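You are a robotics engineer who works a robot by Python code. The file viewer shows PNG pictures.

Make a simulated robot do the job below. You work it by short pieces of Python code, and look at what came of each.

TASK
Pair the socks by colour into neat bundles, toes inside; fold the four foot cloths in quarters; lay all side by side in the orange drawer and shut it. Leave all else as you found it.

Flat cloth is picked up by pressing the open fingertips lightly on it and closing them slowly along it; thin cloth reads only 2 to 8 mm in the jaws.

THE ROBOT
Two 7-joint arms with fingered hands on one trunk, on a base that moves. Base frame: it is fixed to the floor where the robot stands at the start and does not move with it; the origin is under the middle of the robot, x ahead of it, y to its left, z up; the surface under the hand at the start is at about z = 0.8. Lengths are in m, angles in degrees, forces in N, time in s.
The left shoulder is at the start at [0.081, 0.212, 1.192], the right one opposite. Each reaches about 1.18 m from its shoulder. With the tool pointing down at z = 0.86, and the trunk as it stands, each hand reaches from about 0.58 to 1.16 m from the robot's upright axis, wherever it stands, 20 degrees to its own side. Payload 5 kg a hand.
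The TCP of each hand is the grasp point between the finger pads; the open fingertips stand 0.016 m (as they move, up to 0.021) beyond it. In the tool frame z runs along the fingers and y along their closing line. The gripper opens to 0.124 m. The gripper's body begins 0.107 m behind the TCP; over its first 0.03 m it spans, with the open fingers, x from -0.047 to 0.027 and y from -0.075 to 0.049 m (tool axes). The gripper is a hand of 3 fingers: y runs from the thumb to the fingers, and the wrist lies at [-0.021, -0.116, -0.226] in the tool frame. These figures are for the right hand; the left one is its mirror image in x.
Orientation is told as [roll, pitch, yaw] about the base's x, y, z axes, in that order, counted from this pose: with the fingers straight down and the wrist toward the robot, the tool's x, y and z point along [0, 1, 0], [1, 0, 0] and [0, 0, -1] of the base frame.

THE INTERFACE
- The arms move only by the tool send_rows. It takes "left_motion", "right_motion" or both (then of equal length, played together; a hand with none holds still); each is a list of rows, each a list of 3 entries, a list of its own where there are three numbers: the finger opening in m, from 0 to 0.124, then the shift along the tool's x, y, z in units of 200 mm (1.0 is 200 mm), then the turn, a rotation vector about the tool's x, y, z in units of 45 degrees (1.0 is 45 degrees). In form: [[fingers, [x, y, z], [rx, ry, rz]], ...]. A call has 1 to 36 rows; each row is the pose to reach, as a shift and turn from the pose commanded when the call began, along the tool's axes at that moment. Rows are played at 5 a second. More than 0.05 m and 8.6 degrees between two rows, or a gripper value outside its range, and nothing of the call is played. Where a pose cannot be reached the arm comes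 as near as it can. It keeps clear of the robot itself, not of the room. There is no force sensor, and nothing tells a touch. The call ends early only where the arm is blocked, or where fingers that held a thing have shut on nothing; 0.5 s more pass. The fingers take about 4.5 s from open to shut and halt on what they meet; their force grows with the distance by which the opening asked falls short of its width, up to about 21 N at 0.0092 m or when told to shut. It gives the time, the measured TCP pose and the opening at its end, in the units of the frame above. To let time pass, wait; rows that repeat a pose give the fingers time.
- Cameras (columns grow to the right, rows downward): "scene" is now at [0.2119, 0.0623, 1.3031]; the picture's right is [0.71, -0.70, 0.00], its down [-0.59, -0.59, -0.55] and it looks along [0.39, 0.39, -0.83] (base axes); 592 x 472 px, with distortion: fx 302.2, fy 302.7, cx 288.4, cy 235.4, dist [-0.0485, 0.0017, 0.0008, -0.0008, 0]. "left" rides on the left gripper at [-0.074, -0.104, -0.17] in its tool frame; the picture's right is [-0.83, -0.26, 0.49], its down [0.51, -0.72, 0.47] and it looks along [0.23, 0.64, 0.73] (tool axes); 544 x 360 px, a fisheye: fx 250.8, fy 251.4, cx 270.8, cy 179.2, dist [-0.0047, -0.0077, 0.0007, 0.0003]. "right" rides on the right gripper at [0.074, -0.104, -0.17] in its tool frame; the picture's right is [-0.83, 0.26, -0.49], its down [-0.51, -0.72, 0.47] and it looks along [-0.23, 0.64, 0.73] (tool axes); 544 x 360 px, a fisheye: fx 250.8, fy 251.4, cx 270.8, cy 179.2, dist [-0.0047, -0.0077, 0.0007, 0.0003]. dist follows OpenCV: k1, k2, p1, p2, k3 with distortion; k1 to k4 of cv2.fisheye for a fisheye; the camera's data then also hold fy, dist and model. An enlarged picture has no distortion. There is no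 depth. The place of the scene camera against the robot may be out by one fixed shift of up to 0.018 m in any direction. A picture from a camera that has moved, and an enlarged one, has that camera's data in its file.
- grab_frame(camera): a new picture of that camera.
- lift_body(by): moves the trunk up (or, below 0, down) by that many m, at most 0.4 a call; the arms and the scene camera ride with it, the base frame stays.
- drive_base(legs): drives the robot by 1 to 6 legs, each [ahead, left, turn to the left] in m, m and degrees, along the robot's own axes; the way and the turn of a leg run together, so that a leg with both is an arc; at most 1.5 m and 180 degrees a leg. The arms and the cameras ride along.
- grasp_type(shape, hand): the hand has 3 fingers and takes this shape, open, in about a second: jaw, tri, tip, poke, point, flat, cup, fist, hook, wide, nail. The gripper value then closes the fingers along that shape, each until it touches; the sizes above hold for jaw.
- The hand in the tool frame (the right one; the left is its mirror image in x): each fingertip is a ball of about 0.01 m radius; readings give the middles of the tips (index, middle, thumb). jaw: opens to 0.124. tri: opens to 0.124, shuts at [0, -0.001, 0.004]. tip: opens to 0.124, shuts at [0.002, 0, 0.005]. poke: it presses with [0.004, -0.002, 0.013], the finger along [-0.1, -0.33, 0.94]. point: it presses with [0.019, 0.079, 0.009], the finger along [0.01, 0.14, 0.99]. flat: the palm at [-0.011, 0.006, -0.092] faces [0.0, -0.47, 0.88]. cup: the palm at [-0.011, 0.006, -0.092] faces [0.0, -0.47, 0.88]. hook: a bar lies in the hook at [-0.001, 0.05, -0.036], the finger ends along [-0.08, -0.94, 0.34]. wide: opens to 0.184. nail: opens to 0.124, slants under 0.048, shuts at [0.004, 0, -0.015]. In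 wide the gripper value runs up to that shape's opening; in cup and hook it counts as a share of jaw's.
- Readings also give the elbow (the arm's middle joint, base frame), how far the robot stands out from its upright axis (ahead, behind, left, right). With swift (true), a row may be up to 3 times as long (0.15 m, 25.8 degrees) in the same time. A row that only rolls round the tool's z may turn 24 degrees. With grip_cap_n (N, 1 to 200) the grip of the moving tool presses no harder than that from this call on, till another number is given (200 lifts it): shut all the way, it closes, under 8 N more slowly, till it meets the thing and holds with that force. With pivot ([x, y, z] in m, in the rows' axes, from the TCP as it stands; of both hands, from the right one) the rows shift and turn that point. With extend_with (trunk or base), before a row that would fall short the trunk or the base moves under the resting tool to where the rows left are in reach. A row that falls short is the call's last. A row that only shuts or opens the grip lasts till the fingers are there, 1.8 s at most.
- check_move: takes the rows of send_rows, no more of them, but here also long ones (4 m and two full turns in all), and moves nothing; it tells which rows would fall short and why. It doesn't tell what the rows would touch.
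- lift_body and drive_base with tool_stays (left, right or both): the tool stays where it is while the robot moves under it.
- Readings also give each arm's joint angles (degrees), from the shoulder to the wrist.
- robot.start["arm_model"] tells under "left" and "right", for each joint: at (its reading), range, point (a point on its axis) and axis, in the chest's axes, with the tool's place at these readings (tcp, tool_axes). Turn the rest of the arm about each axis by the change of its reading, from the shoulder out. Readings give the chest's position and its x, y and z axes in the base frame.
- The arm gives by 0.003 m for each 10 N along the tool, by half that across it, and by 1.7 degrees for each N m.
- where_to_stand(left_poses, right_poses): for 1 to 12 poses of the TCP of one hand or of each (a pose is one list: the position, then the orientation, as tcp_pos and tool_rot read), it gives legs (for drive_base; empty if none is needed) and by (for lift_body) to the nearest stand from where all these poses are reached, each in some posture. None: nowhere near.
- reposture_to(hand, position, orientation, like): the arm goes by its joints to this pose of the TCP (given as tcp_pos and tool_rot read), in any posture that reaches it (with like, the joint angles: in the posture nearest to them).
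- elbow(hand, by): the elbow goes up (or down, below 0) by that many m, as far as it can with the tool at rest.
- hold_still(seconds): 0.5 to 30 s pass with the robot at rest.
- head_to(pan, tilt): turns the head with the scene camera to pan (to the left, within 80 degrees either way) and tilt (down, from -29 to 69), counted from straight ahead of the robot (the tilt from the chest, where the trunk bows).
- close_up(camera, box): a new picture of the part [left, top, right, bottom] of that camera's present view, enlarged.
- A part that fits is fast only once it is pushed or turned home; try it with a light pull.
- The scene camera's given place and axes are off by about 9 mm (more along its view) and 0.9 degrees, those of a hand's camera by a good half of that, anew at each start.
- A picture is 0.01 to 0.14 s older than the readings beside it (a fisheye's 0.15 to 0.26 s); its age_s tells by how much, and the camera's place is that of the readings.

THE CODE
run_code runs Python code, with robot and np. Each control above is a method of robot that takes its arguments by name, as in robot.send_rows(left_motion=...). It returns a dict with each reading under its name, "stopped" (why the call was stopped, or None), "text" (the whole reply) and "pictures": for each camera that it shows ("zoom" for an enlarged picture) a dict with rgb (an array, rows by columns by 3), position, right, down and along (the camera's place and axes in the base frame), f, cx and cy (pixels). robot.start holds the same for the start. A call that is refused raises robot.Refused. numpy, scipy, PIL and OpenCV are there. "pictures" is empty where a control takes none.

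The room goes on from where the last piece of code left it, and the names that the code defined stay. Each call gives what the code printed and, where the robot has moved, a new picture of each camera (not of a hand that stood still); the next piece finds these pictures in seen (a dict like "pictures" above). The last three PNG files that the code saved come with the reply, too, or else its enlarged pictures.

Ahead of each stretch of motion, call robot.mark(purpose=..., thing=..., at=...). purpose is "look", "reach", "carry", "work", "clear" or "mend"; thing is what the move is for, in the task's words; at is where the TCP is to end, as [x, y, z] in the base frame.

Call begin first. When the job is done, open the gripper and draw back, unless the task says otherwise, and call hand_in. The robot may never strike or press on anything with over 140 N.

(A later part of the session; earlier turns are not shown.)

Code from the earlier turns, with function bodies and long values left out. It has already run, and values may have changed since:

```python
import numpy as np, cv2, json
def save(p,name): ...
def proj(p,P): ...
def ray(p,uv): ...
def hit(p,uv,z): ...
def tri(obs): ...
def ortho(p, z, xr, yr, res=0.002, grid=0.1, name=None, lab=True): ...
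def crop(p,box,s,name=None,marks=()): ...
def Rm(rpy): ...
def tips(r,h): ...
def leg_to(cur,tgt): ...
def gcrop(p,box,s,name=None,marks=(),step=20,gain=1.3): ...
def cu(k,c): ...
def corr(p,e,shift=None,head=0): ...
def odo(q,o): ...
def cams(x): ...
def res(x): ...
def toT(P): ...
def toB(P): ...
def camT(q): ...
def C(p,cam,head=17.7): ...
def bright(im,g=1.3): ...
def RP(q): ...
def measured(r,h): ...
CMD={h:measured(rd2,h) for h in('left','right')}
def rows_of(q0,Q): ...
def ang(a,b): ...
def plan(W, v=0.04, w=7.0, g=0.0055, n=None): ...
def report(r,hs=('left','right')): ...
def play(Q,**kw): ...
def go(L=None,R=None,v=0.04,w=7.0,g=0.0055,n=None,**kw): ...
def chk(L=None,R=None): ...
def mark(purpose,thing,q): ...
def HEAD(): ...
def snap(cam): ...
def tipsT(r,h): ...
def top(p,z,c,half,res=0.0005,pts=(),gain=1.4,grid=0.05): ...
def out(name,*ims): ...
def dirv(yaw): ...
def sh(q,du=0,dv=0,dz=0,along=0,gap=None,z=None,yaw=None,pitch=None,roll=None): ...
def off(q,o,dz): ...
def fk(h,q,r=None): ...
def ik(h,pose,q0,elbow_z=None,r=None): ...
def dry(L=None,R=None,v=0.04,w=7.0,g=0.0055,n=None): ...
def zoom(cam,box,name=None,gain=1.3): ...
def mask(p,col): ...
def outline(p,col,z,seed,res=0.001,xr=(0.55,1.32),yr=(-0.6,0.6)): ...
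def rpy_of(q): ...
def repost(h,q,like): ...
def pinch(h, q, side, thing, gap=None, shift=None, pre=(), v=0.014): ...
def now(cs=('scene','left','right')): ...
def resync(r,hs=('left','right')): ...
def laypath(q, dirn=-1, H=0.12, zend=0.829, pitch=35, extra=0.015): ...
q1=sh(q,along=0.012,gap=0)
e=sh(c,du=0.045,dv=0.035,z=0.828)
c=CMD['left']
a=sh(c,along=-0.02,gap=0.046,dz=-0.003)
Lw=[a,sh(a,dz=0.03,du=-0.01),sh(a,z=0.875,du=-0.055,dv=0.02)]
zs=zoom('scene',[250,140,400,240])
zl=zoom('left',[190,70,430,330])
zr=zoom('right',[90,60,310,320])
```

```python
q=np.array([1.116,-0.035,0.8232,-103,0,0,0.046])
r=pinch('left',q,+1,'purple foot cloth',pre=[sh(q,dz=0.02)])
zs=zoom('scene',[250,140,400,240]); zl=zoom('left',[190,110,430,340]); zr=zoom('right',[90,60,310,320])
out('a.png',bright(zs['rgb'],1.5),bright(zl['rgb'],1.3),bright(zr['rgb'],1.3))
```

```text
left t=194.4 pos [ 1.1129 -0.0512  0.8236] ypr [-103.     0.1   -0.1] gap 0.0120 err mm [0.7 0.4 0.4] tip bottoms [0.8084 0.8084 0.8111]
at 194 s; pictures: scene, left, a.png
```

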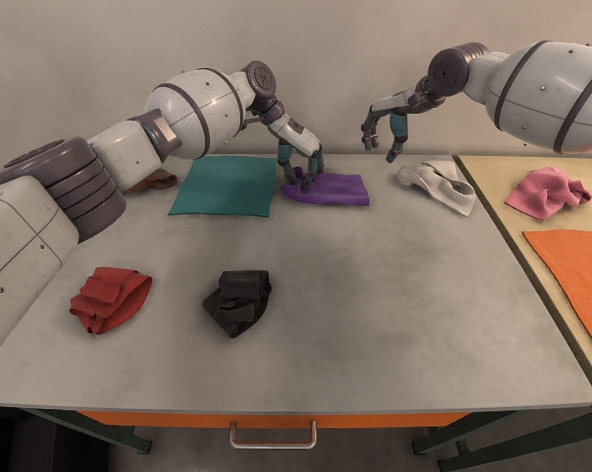

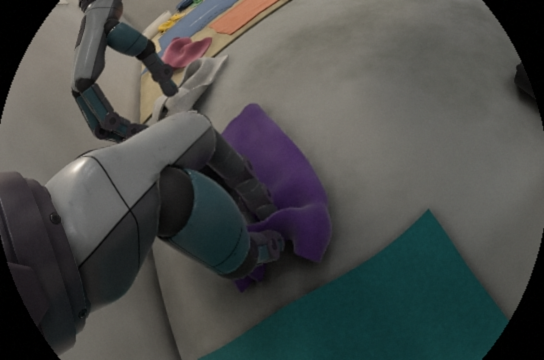

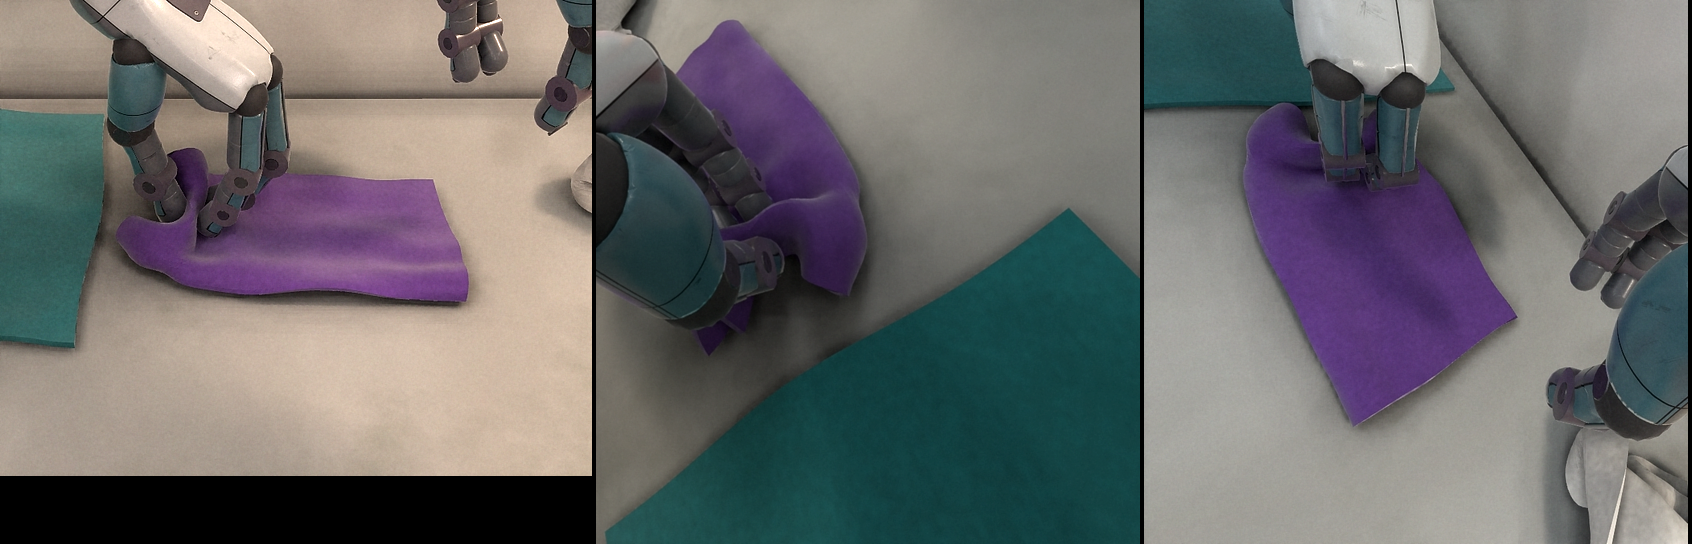

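```python
c=CMD['left']; cr=CMD['right']
Lw=[[1.110,-0.056,0.862,-101,6,0,0],[1.100,-0.100,0.895,-96,22,0,0],[1.091,-0.148,0.882,-91,36,0,0],[1.087,-0.172,0.850,-88,44,0,0]]
Rw=[sh(cr,du=-0.03,dv=-0.05,dz=0.012),sh(cr,du=-0.08,dv=-0.13,dz=0.025),sh(cr,du=-0.11,dv=-0.175,dz=0.03),sh(cr,du=-0.115,dv=-0.185,dz=0.03)]
mark('work','purple foot cloth',Lw[-1])
if dry(Lw,Rw,n=[3,3.5,3.5,3]): r=go(Lw,Rw,n=[3,3.5,3.5,3],grip_cap_n=12)
zs=zoom('scene',[270,130,420,240]); zl=zoom('left',[190,110,430,340]); zr=zoom('right',[130,40,330,240])
out('a.png',bright(zs['rgb'],1.5),bright(zl['rgb'],1.3),bright(zr['rgb'],1.3))
```

```text
13 rows: every row is in reach
left t=197.5 pos [ 1.086  -0.1726  0.8498] ypr [-88.2  43.7  -0.1] gap 0.0086 err mm [-1.  -0.6 -0.2] tip bottoms [0.8296 0.828  0.847 ]
right t=197.5 pos [ 1.0261 -0.4435  0.9296] ypr [30.  -0.2  0.2] gap 0.0504 err mm [ 0.7 -0.1 -0.9] tip bottoms [0.9149 0.9158 0.9162]
at 198 s; pictures: scene, right, left, a.png
```

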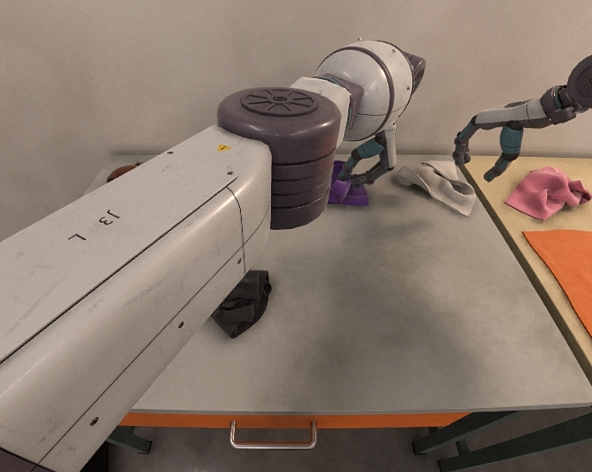

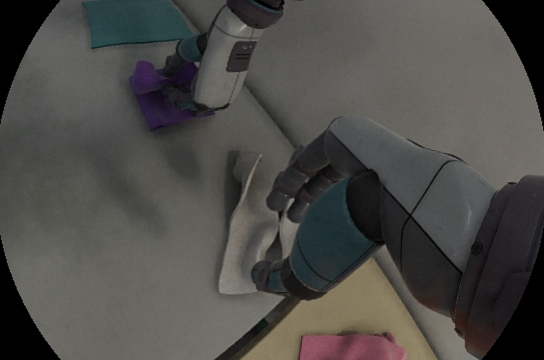

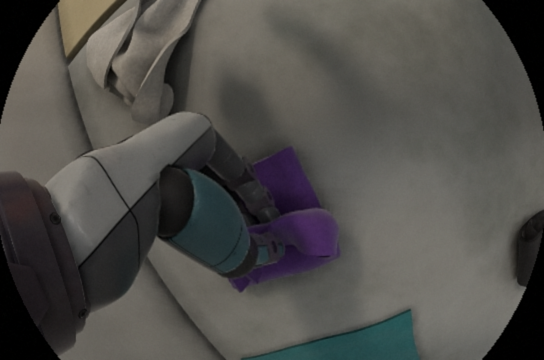

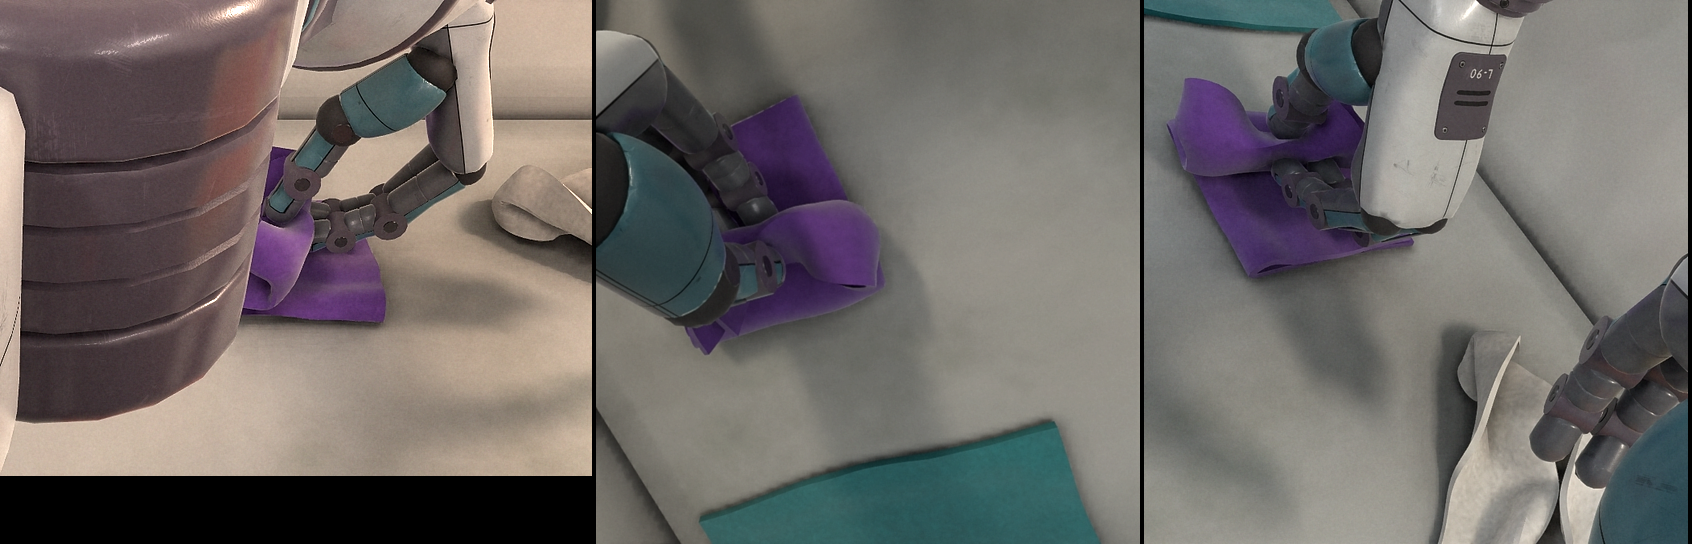

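```python
c=CMD['left']
a=sh(c,dz=-0.006,along=0.004,gap=0.012); b=sh(a,dz=0.002,along=0.002,gap=0.034)
d=sh(b,along=0.05,dz=0.004,pitch=36,gap=0.04)
Lw=[a,b,d,sh(d,dz=0.05,along=0.008,pitch=22),[1.10,-0.08,0.93,-62,6,0,0.046],[1.13,0.12,0.92,-25,0,0,0.046]]
mark('clear','purple foot cloth',Lw[-1]); vv=[0.02,0.02,0.014,0.02,0.04,0.045]
if dry(L=Lw,v=vv): r=go(L=Lw,v=vv,grip_cap_n=200)
zs=zoom('scene',[290,140,400,230]); zl=zoom('left',[290,50,470,230]); zr=zoom('right',[100,30,260,180])
out('a.png',bright(zs['rgb'],1.5),bright(zl['rgb'],1.3),bright(zr['rgb'],1.3))
out('b.png',top(zs,0.812,(1.10,-0.16),0.11,0.0004,gain=1.5),top(zr,0.812,(1.10,-0.16),0.11,0.0004,gain=1.3))
```

```text
23 rows: left hand would fall short: row 7, 8, 9, 10, 11 (row 7: joint 2 at its end (1 is at the shoulder); short by 0.005 m and 0.0 degrees; another posture of the arm reaches the last pose; with extend_with the robot looks for a place from which the rows are in reach)
at 198 s; pictures: scene, a.png, b.png
```

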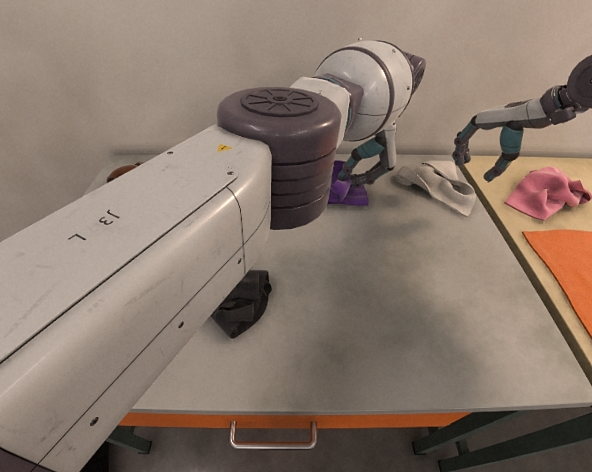

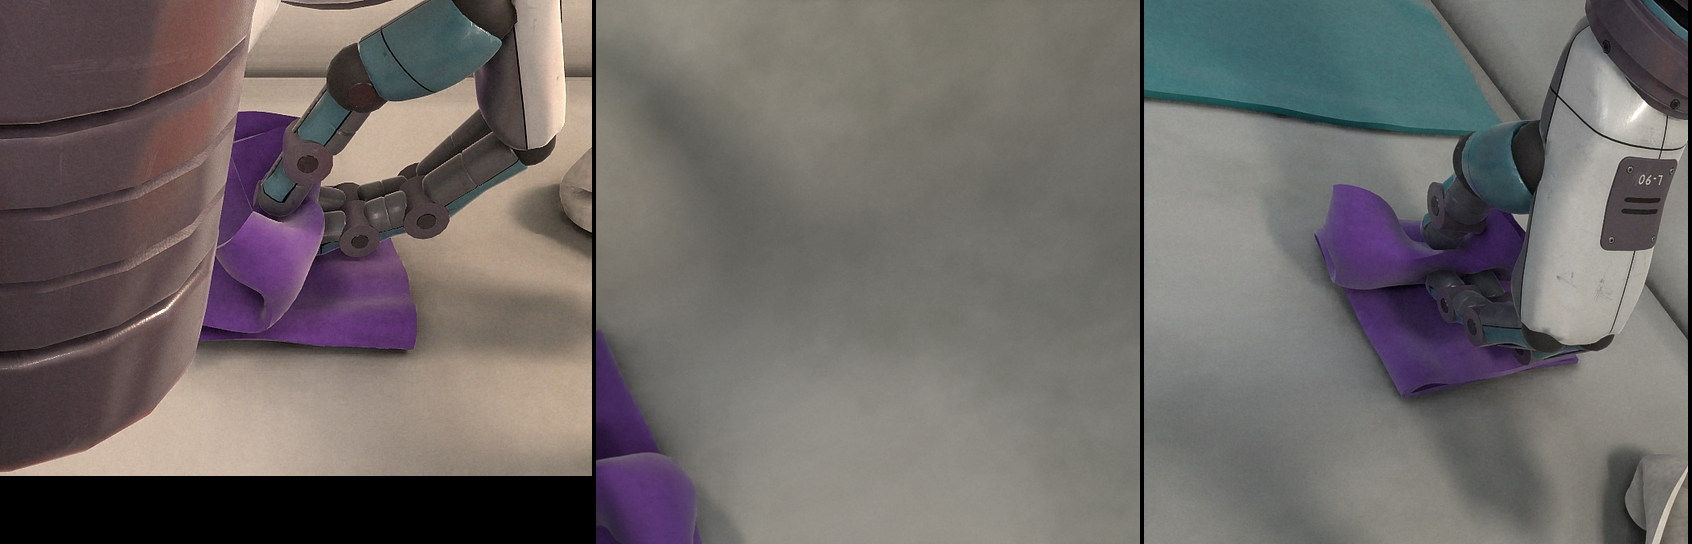

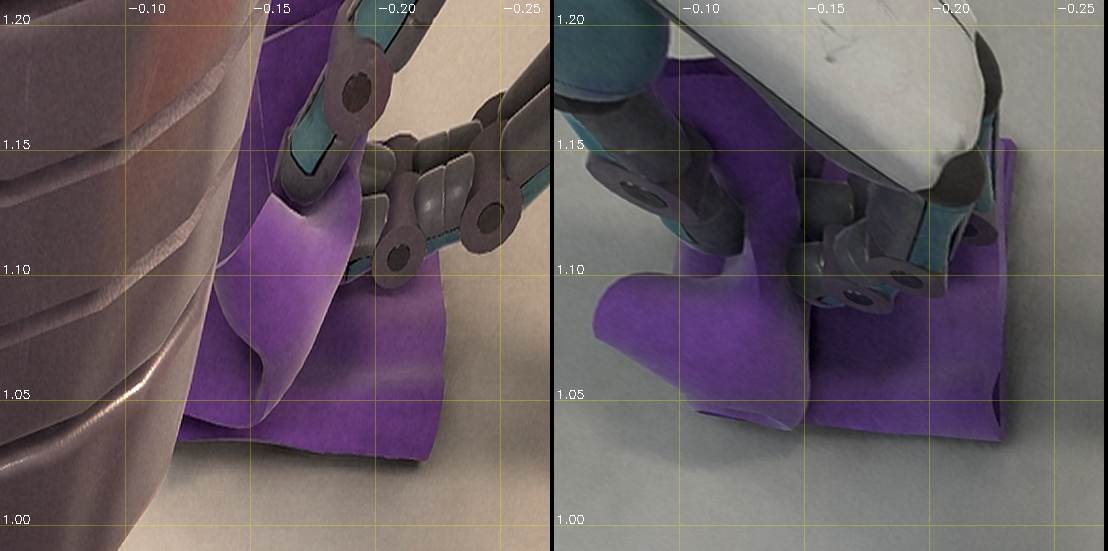

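```python
a=sh(c,dz=-0.006,along=0.004,gap=0.012,pitch=42); b=sh(a,dz=0.002,along=0.002,gap=0.034,pitch=38)
d=sh(b,along=0.05,dz=0.006,pitch=22,gap=0.04)
Lw=[a,b,d,sh(d,dz=0.05,along=0.004,pitch=12),[1.10,-0.08,0.93,-62,4,0,0.046],[1.13,0.12,0.92,-25,0,0,0.046]]
mark('clear','purple foot cloth',Lw[-1]); vv=[0.02,0.02,0.014,0.02,0.04,0.045]
if dry(L=Lw,v=vv): r=go(L=Lw,v=vv,grip_cap_n=200)
zs=zoom('scene',[290,140,400,230]); zl=zoom('left',[290,50,470,230]); zr=zoom('right',[100,30,260,180])
out('a.png',bright(zs['rgb'],1.5),bright(zl['rgb'],1.3),bright(zr['rgb'],1.3))
out('b.png',top(zs,0.812,(1.10,-0.16),0.11,0.0004,gain=1.5),top(zr,0.812,(1.10,-0.16),0.11,0.0004,gain=1.3))
```

```text
23 rows: every row is in reach
left t=203.0 pos [1.1309 0.1203 0.9196] ypr [-25.1   0.   -0.3] gap 0.0442 err mm [ 0.9  0.3 -0.4] tip bottoms [0.9046 0.9048 0.906 ]
at 203 s; pictures: scene, left, a.png, b.png
```

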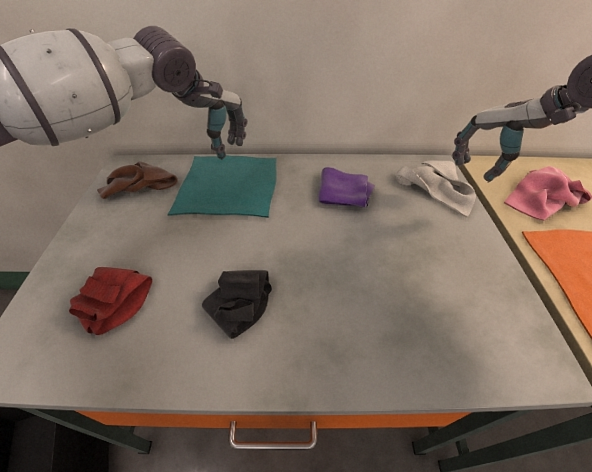

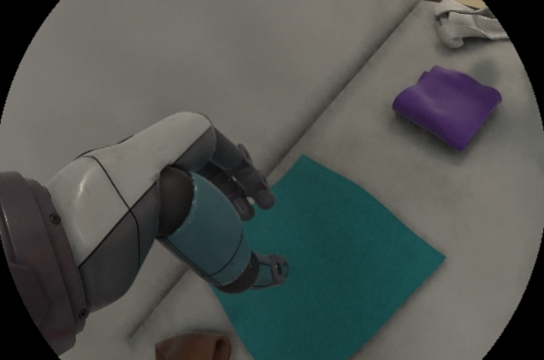

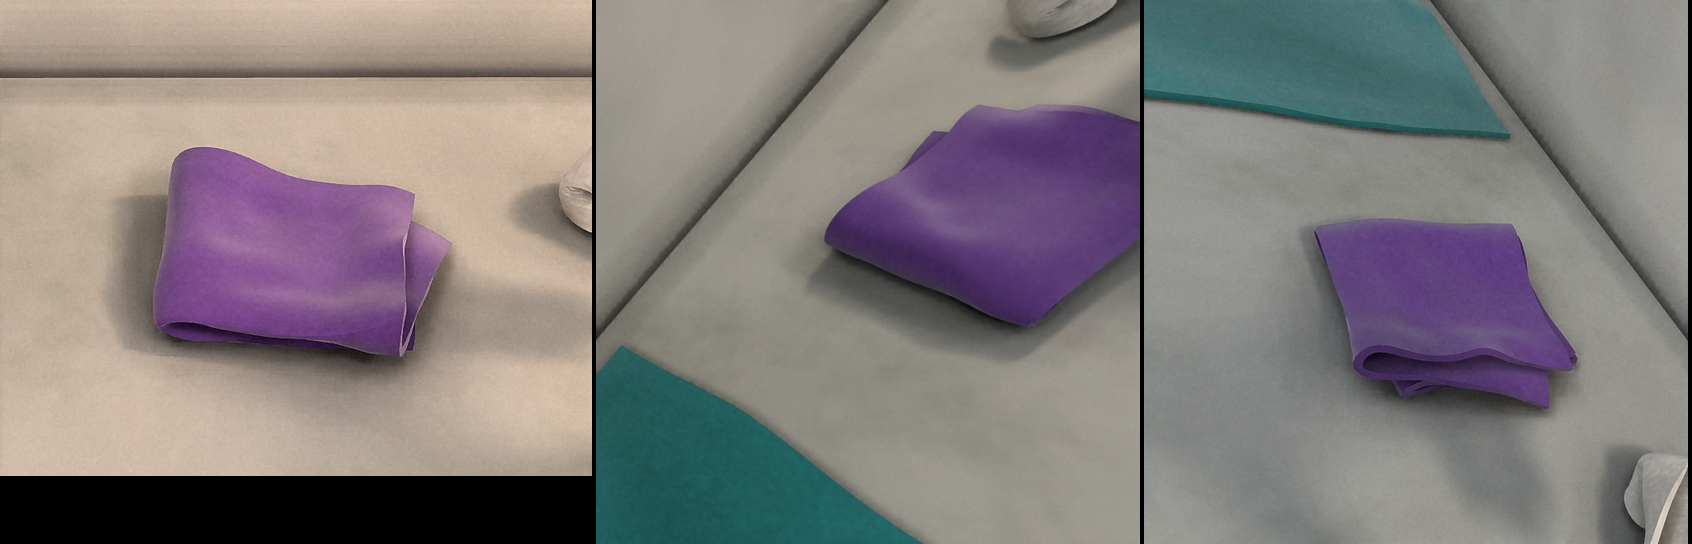

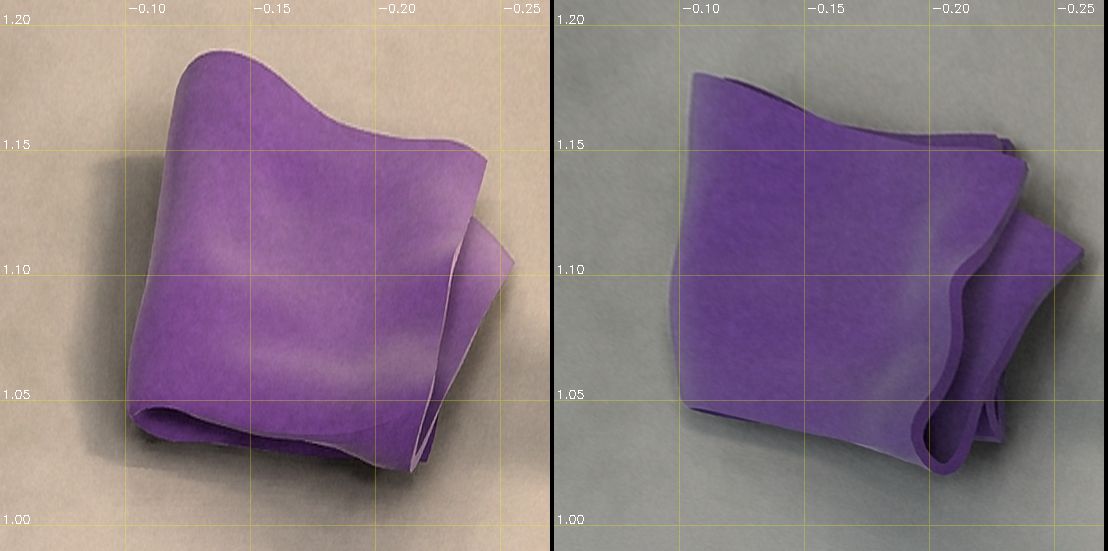

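```python
zs=zoom('scene',[160,140,290,230]); zl=zoom('left',[180,120,470,360])
l0=np.array([1.230,0.232,0.8195,-6,0,0,0.044]); r0=np.array([1.218,0.034,0.8198,0,0,0,0.044])
def tipsP(q,h):
    d=q[6]/2+0.011; s=1 if h=='right' else -1
    return [np.r_[q[:3]+RP(q)@np.array(t),0.009] for t in([0.008*s,d,0.004],[-0.016*s,d,0.004],[0,-d,0.004])]
tp=tipsP(l0,'left')+tipsP(r0,'right')
out('a.png',top(zs,0.803,(1.135,0.14),0.16,0.0006,pts=tp,gain=1.4),top(zl,0.803,(1.135,0.14),0.16,0.0006,pts=tp,gain=1.4))
Lw=[[1.17,0.19,0.905,-14,0,0,0.044],sh(l0,dz=0.045,du=-0.008),sh(l0,dz=0.025)]; Rw=[[1.12,-0.17,0.925,12,0,0,0.046],sh(r0,dz=0.055,dv=-0.025,du=-0.012),sh(r0,dz=0.025)]
dry(Lw+[l0],Rw+[r0],v=0.04)
```

```text
14 rows: every row is in reach
at 203 s; pictures: scene, a.png
```

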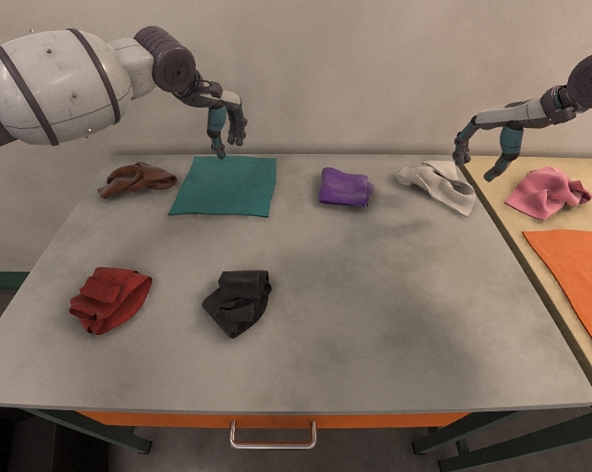

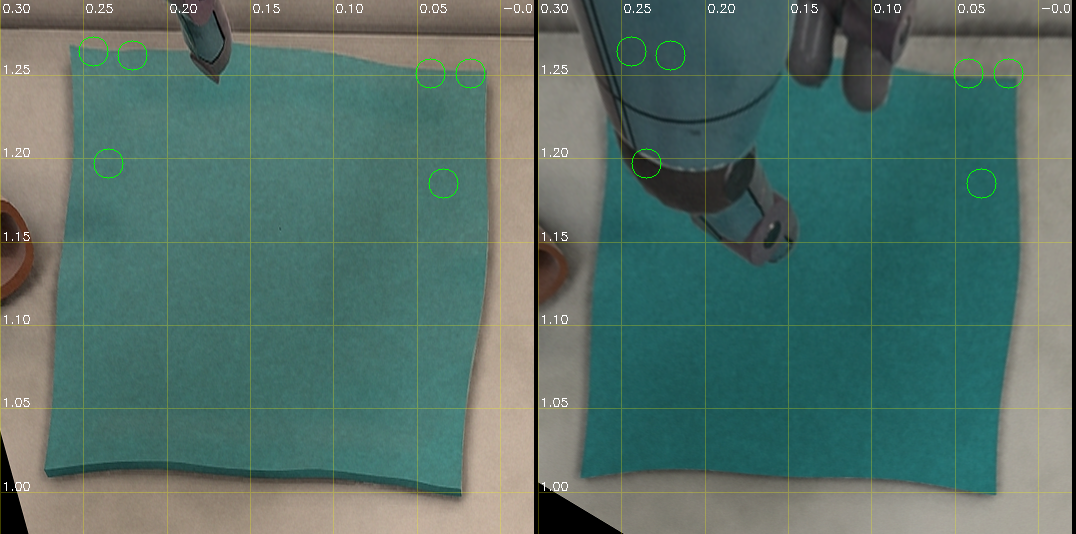

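```python
l0=np.array([1.224,0.231,0.8195,-6,0,0,0.048]); r0=np.array([1.213,0.037,0.8198,0,0,0,0.048])
l1=sh(l0,along=-0.018,gap=0); r1=sh(r0,along=-0.018,gap=0)
Lw=[[1.17,0.19,0.905,-14,0,0,0.046],sh(l0,dz=0.045,du=-0.008),sh(l0,dz=0.01),l0,l1,l1]
Rw=[[1.12,-0.17,0.925,12,0,0,0.048],sh(r0,dz=0.055,dv=-0.025,du=-0.012),sh(r0,dz=0.01),r0,r1,r1]
nn=[7,5.5,2.5,2,10,2]
mark('reach','teal foot cloth',l1)
if dry(Lw,Rw,n=nn): r=go(Lw,Rw,n=nn)
zs=zoom('scene',[160,120,300,230]); zl=zoom('left',[230,70,500,330]); zr=zoom('right',[50,70,320,330])
out('a.png',bright(zs['rgb'],1.5),bright(zl['rgb'],1.3),bright(zr['rgb'],1.3))
```

```text
29 rows: every row is in reach
left t=209.8 pos [1.2068 0.2323 0.8205] ypr [-6.   0.  -0.2] gap 0.0118 err mm [ 0.7 -0.6  1. ] tip bottoms [0.806  0.8077 0.8093]
right t=209.8 pos [1.1962 0.0372 0.8213] ypr [-0.  -0.1  0.2] gap 0.0118 err mm [1.2 0.2 1.5] tip bottoms [0.808  0.807  0.8099]
at 210 s; pictures: scene, right, left, a.png
```

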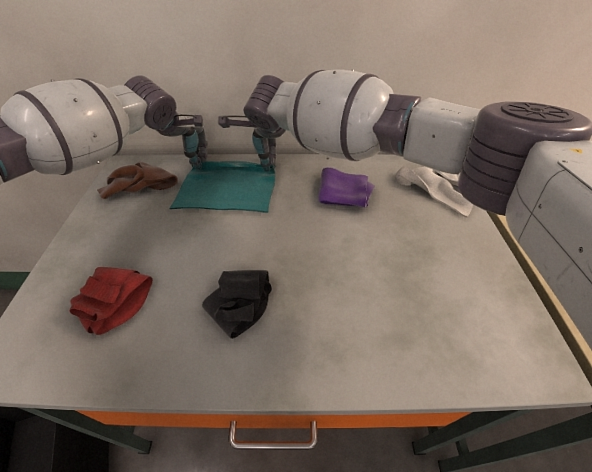

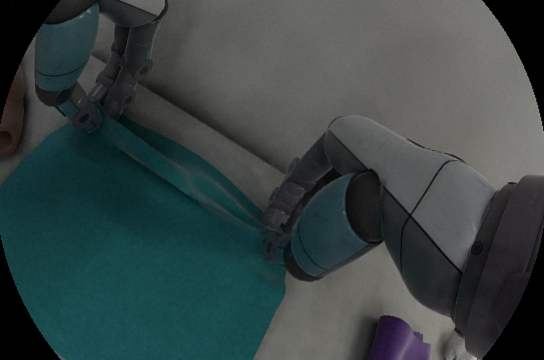

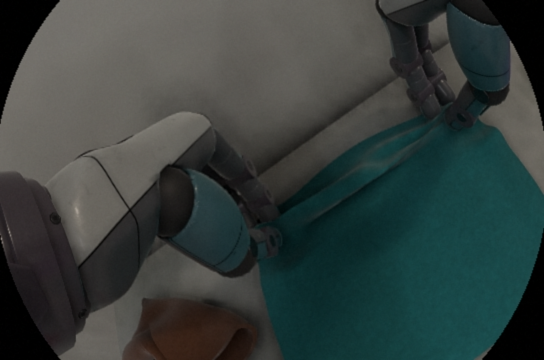

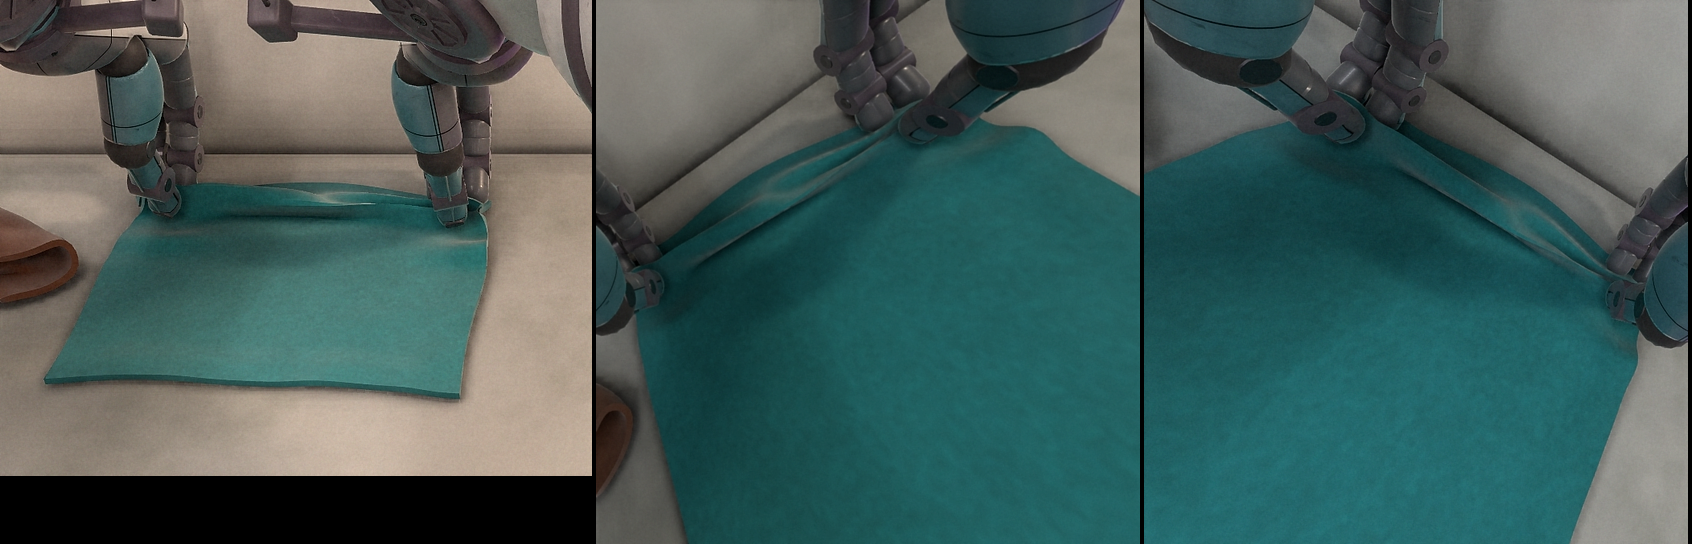

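```python
print(hit(zs,(44,378),0.803),hit(zs,(461,395),0.803))
zs3=zoom('scene',[175,140,225,190]); zs4=zoom('scene',[240,140,290,190])
out('a.png',top(zs,0.803,(1.135,0.14),0.16,0.0006,gain=1.4),bright(zs3['rgb'],1.6),bright(zs4['rgb'],1.6))
```

```text
[1.0368 0.2751 0.803 ] [1.018  0.0245 0.803 ]
at 210 s; pictures: a.png
```

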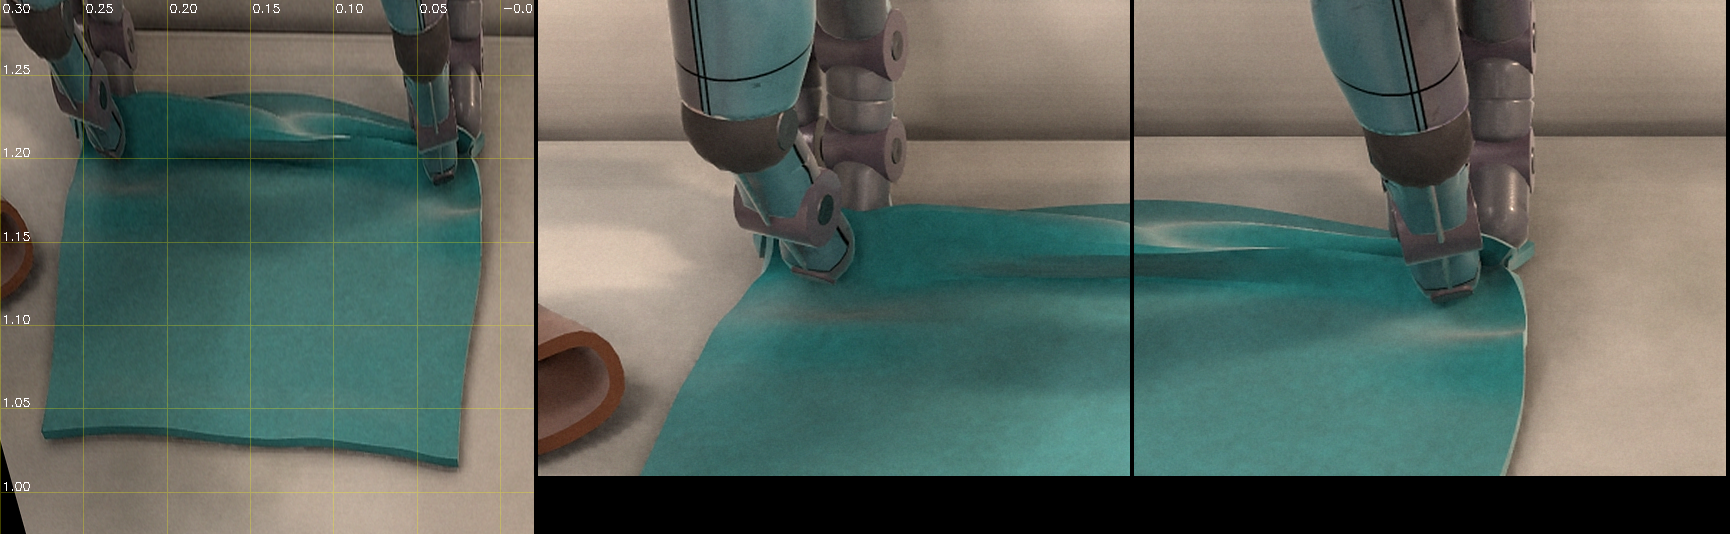

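```python
def foldpath(q,e,H,pitch,zend,yaw=None):
    q=np.array(q,float); o=[]
    for f,z,pf in((0.06,q[2]+0.55*H,0.15),(0.45,q[2]+H,0.5),(0.82,max(q[2]+0.75*H,zend+0.012),0.85),(1.0,zend,1.0)):
        p=q.copy(); p[:2]=q[:2]+f*(np.array(e)-q[:2]); p[2]=z; p[4]=q[4]+pf*(pitch-q[4]); p[6]=0
        if yaw is not None: p[3]=q[3]+f*(yaw-q[3])
        o.append(p)
    return o
Lw=foldpath(l1,(1.094,0.243),0.062,-40,0.840); Rw=foldpath(r1,(1.077,0.048),0.062,-40,0.840)
mark('work','teal foot cloth',Lw[-1])
if dry(Lw,Rw,n=[3,3.5,3.5,3]): r=go(Lw,Rw,n=[3,3.5,3.5,3],grip_cap_n=12)
zs=zoom('scene',[150,130,300,240]); zl=zoom('left',[230,70,500,330]); zr=zoom('right',[50,70,320,330])
out('a.png',bright(zs['rgb'],1.5),bright(zl['rgb'],1.3),bright(zr['rgb'],1.3))
```

```text
13 rows: every row is in reach
left t=213.0 pos [1.0945 0.2425 0.8401] ypr [ -6.2 -40.    0.2] gap 0.0062 err mm [ 0.5 -0.5  0.1] tip bottoms [0.8356 0.8331 0.8231]
right t=213.0 pos [1.077  0.0484 0.8396] ypr [  0.2 -39.7  -0. ] gap 0.0060 err mm [ 0.   0.4 -0.4] tip bottoms [0.8342 0.8324 0.8228]
at 213 s; pictures: scene, right, left, a.png
```

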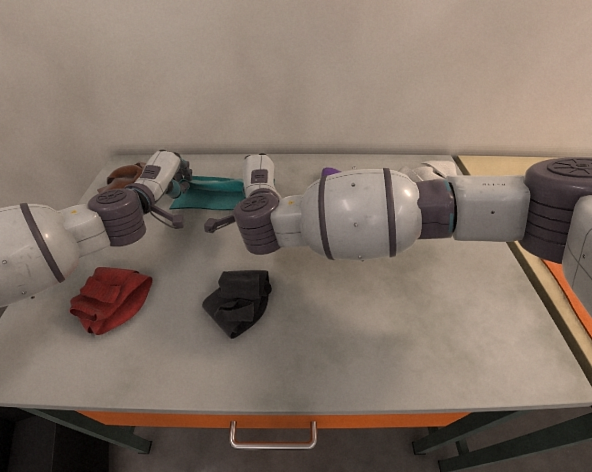

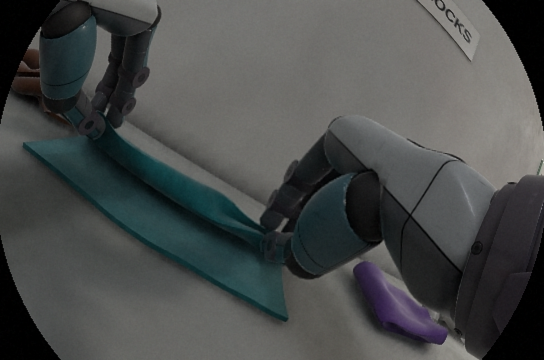

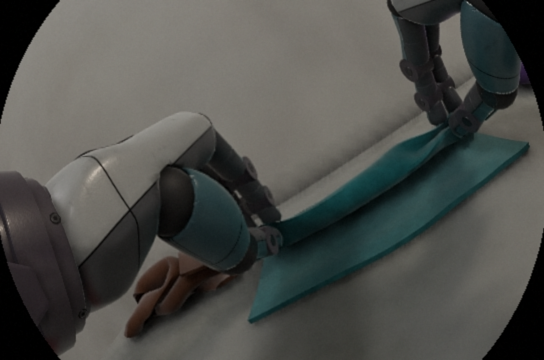

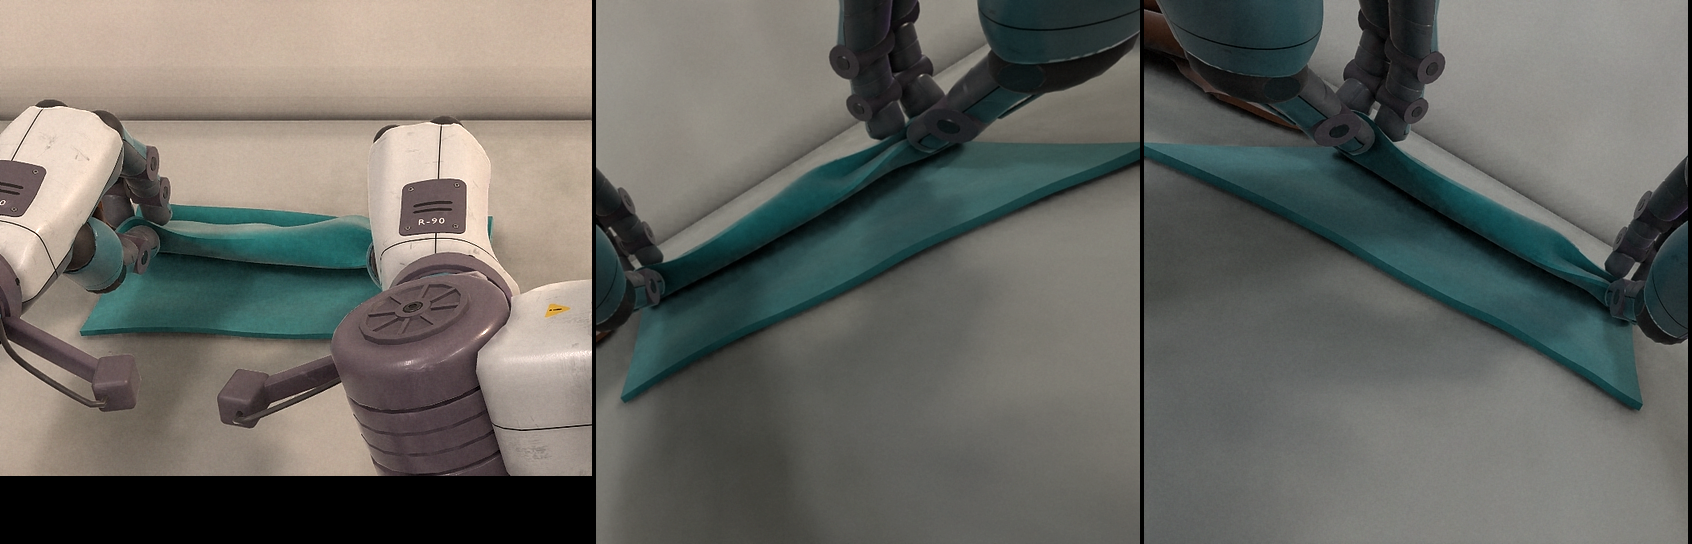

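```python
def letgo(c,dirn,slide=0.05):
    s=np.sign(c[4])
    a=sh(c,dz=-0.003,along=dirn*0.003,gap=0.012); b=sh(a,dz=0.004,along=dirn*0.002,gap=0.034,pitch=c[4]-s*5)
    d=sh(b,along=dirn*slide,dz=0.008,pitch=s*22,gap=0.04)
    return [a,b,d,sh(d,dz=0.045,along=dirn*0.004,pitch=s*12)]
Lw=letgo(CMD['left'],-1)+[[1.07,0.25,0.905,-50,-4,0,0.046],[1.09,0.235,0.885,-90,0,0,0.046]]
Rw=letgo(CMD['right'],-1)+[[1.0,-0.10,0.925,8,-6,0,0.046],[1.0,-0.26,0.93,15,-3,0,0.046]]
vv=[0.02,0.02,0.014,0.02,0.04,0.04]
mark('clear','teal foot cloth',Lw[-1])
if dry(Lw,Rw,v=vv,w=8): r=go(Lw,Rw,v=vv,w=8,grip_cap_n=200)
zs=zoom('scene',[150,140,300,240]); zl=zoom('left',[190,70,430,330]); zr=zoom('right',[60,10,260,170])
out('a.png',bright(zs['rgb'],1.5),bright(zl['rgb'],1.3),bright(zr['rgb'],1.3))
out('b.png',top(zs,0.807,(1.09,0.15),(0.1,0.15),0.0005,gain=1.5),top(zl,0.807,(1.09,0.15),(0.1,0.15),0.0005,gain=1.3))
```

```text
29 rows: every row is in reach
left t=220.1 pos [1.0911 0.2346 0.8843] ypr [-90.   -0.3  -0.2] gap 0.0458 err mm [ 1.1 -0.4 -0.7] tip bottoms [0.8696 0.869  0.8717]
right t=220.1 pos [ 1.0014 -0.261   0.9292] ypr [14.7 -3.  -0. ] gap 0.0454 err mm [ 1.4 -1.  -0.8] tip bottoms [0.9164 0.9155 0.9131]
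at 220 s; pictures: scene, right, left, a.png, b.png
```

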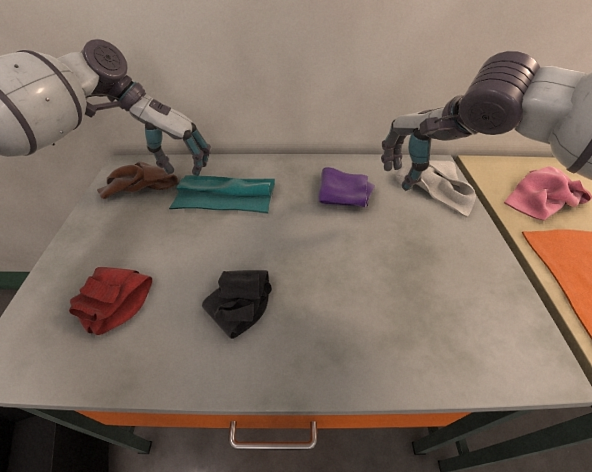

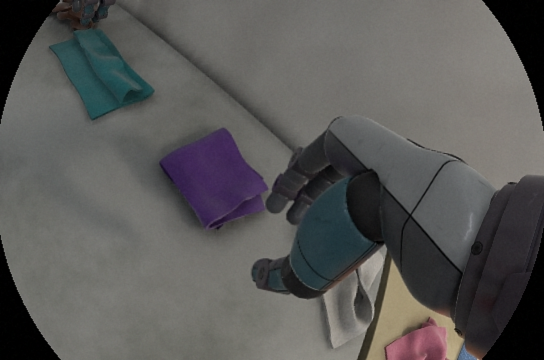

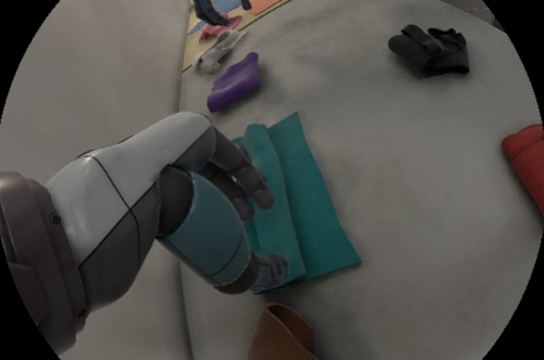

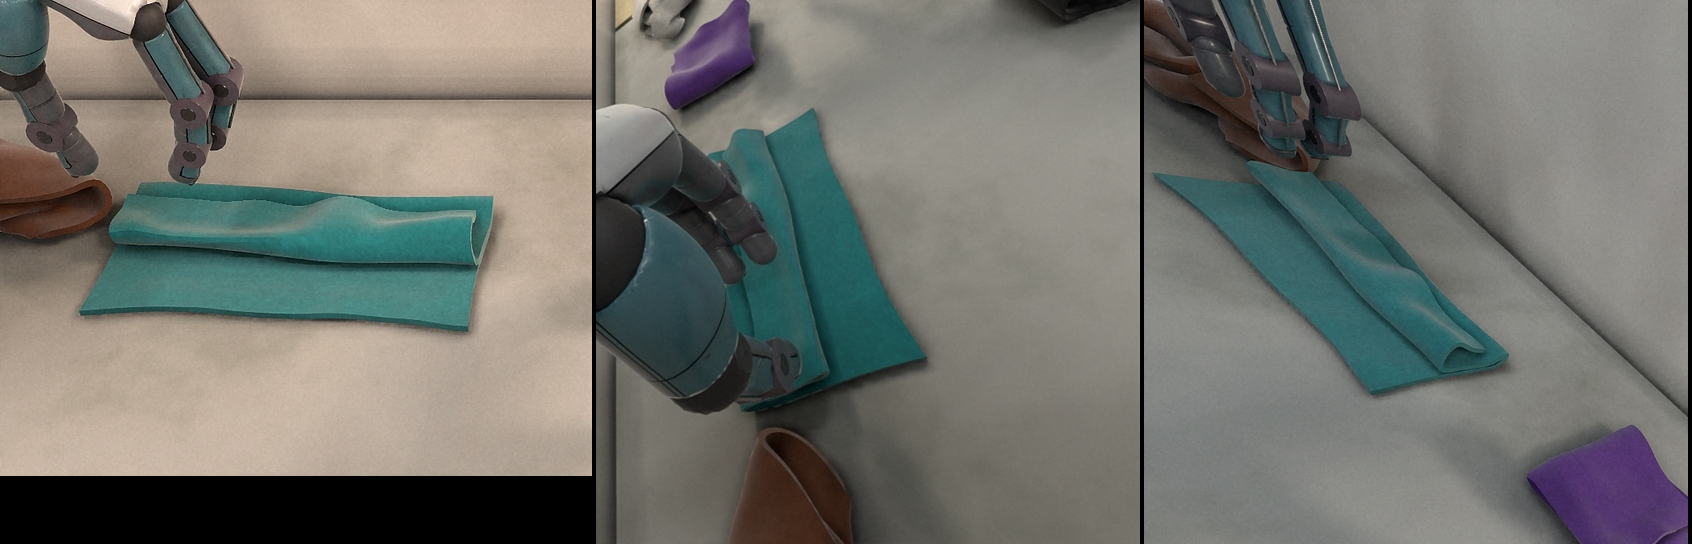

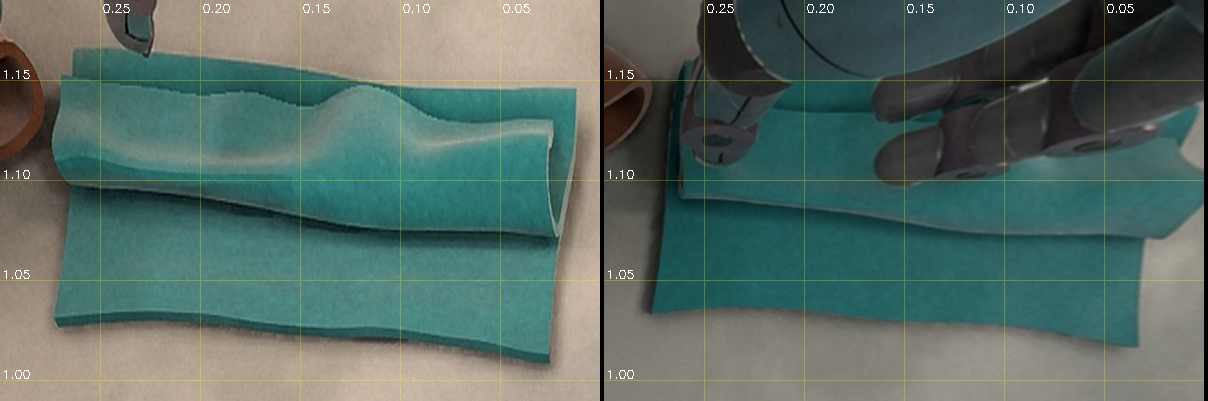

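```python
a=np.array([1.152,0.141,0.8295,-94,-1,0,0.11]); b=sh(a,du=-0.115,dv=0.007)
Lw=[sh(a,dz=0.035,du=-0.015,dv=0.015,gap=0.10),a,b,sh(b,dz=0.03,du=-0.008)]; nn=[9,3,11,2.5]
mark('work','teal foot cloth',b)
if dry(L=Lw,n=nn): r=go(L=Lw,n=nn)
zs=zoom('scene',[150,140,300,240]); zl=zoom('left',[130,70,400,340]); zr=zoom('right',[30,10,200,150])
out('a.png',bright(zs['rgb'],1.5),bright(zl['rgb'],1.3),bright(zr['rgb'],1.3))
out('b.png',top(zs,0.807,(1.09,0.15),(0.1,0.15),0.0005,gain=1.5),top(zr,0.807,(1.09,0.15),(0.1,0.15),0.0005,gain=1.3))
```

```text
26 rows: every row is in reach
left t=225.7 pos [1.0296 0.1471 0.8593] ypr [-93.8  -0.9   0. ] gap 0.1099 err mm [ 0.6 -0.9 -0.2] tip bottoms [0.8451 0.8453 0.8456]
at 226 s; pictures: scene, left, a.png, b.png
```

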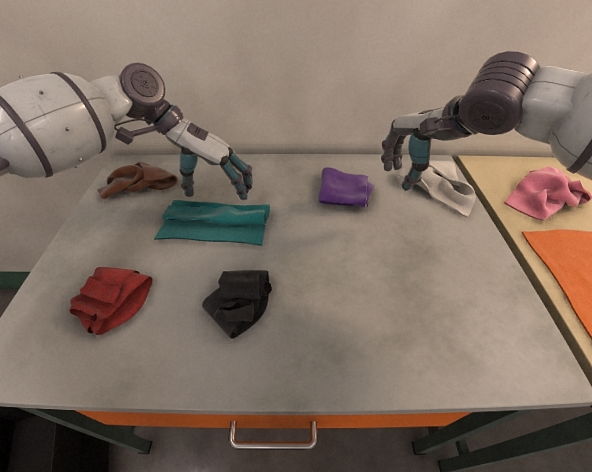

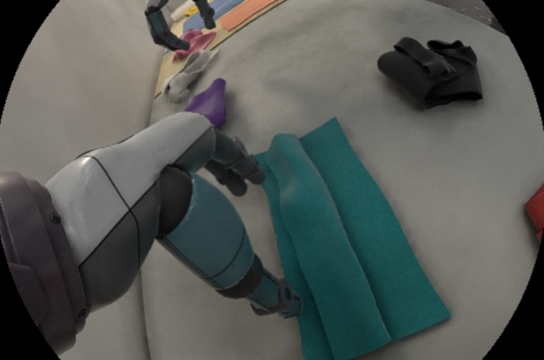

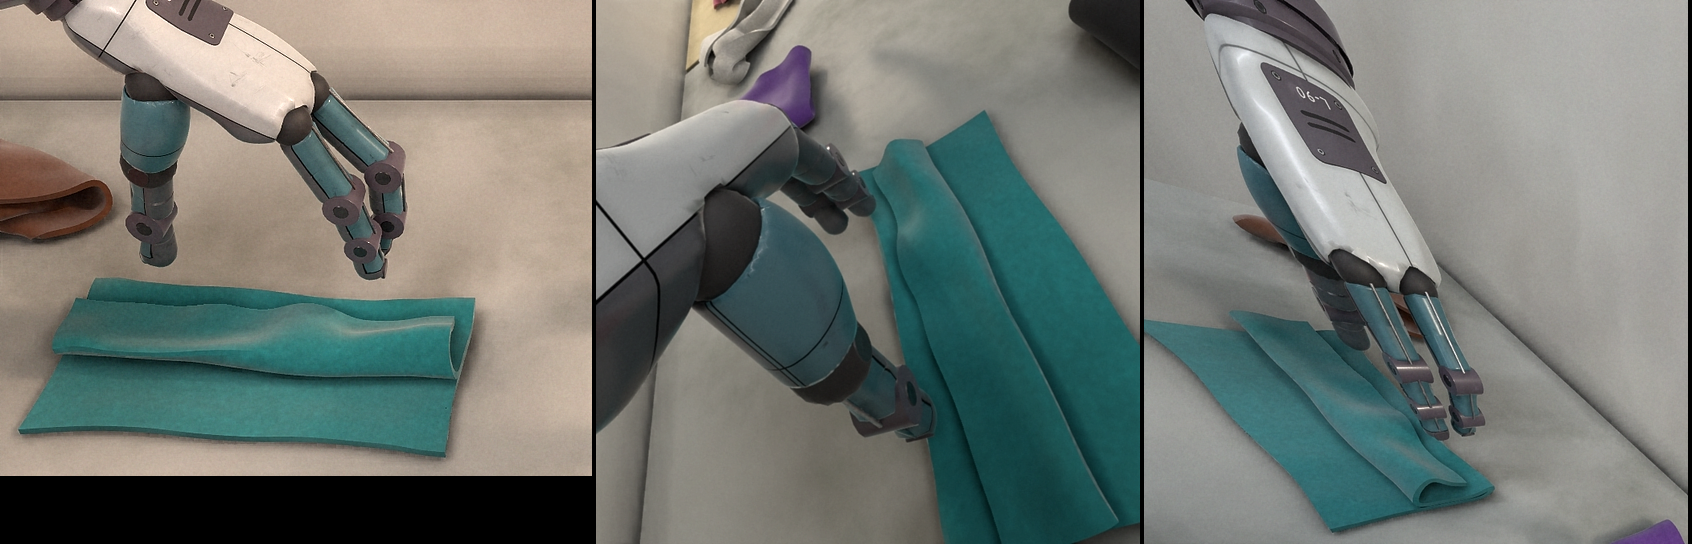

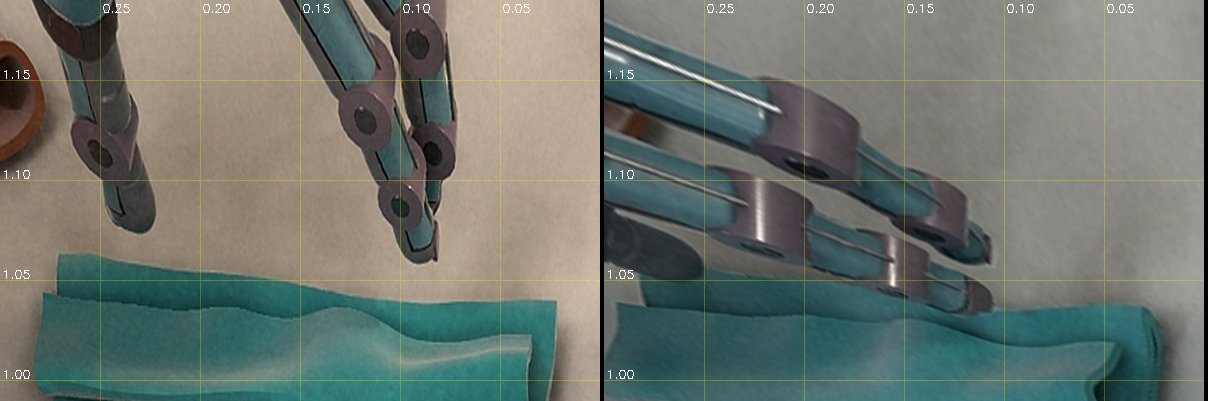

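```python
zs=zoom('scene',[145,170,285,270]); zl=zoom('left',[230,90,470,360])
out('b.png',top(zs,0.812,(0.985,0.15),(0.1,0.15),0.0005,gain=1.5),top(zl,0.812,(0.985,0.15),(0.1,0.15),0.0005,gain=1.3))
```

```text
at 226 s; pictures: b.png
```

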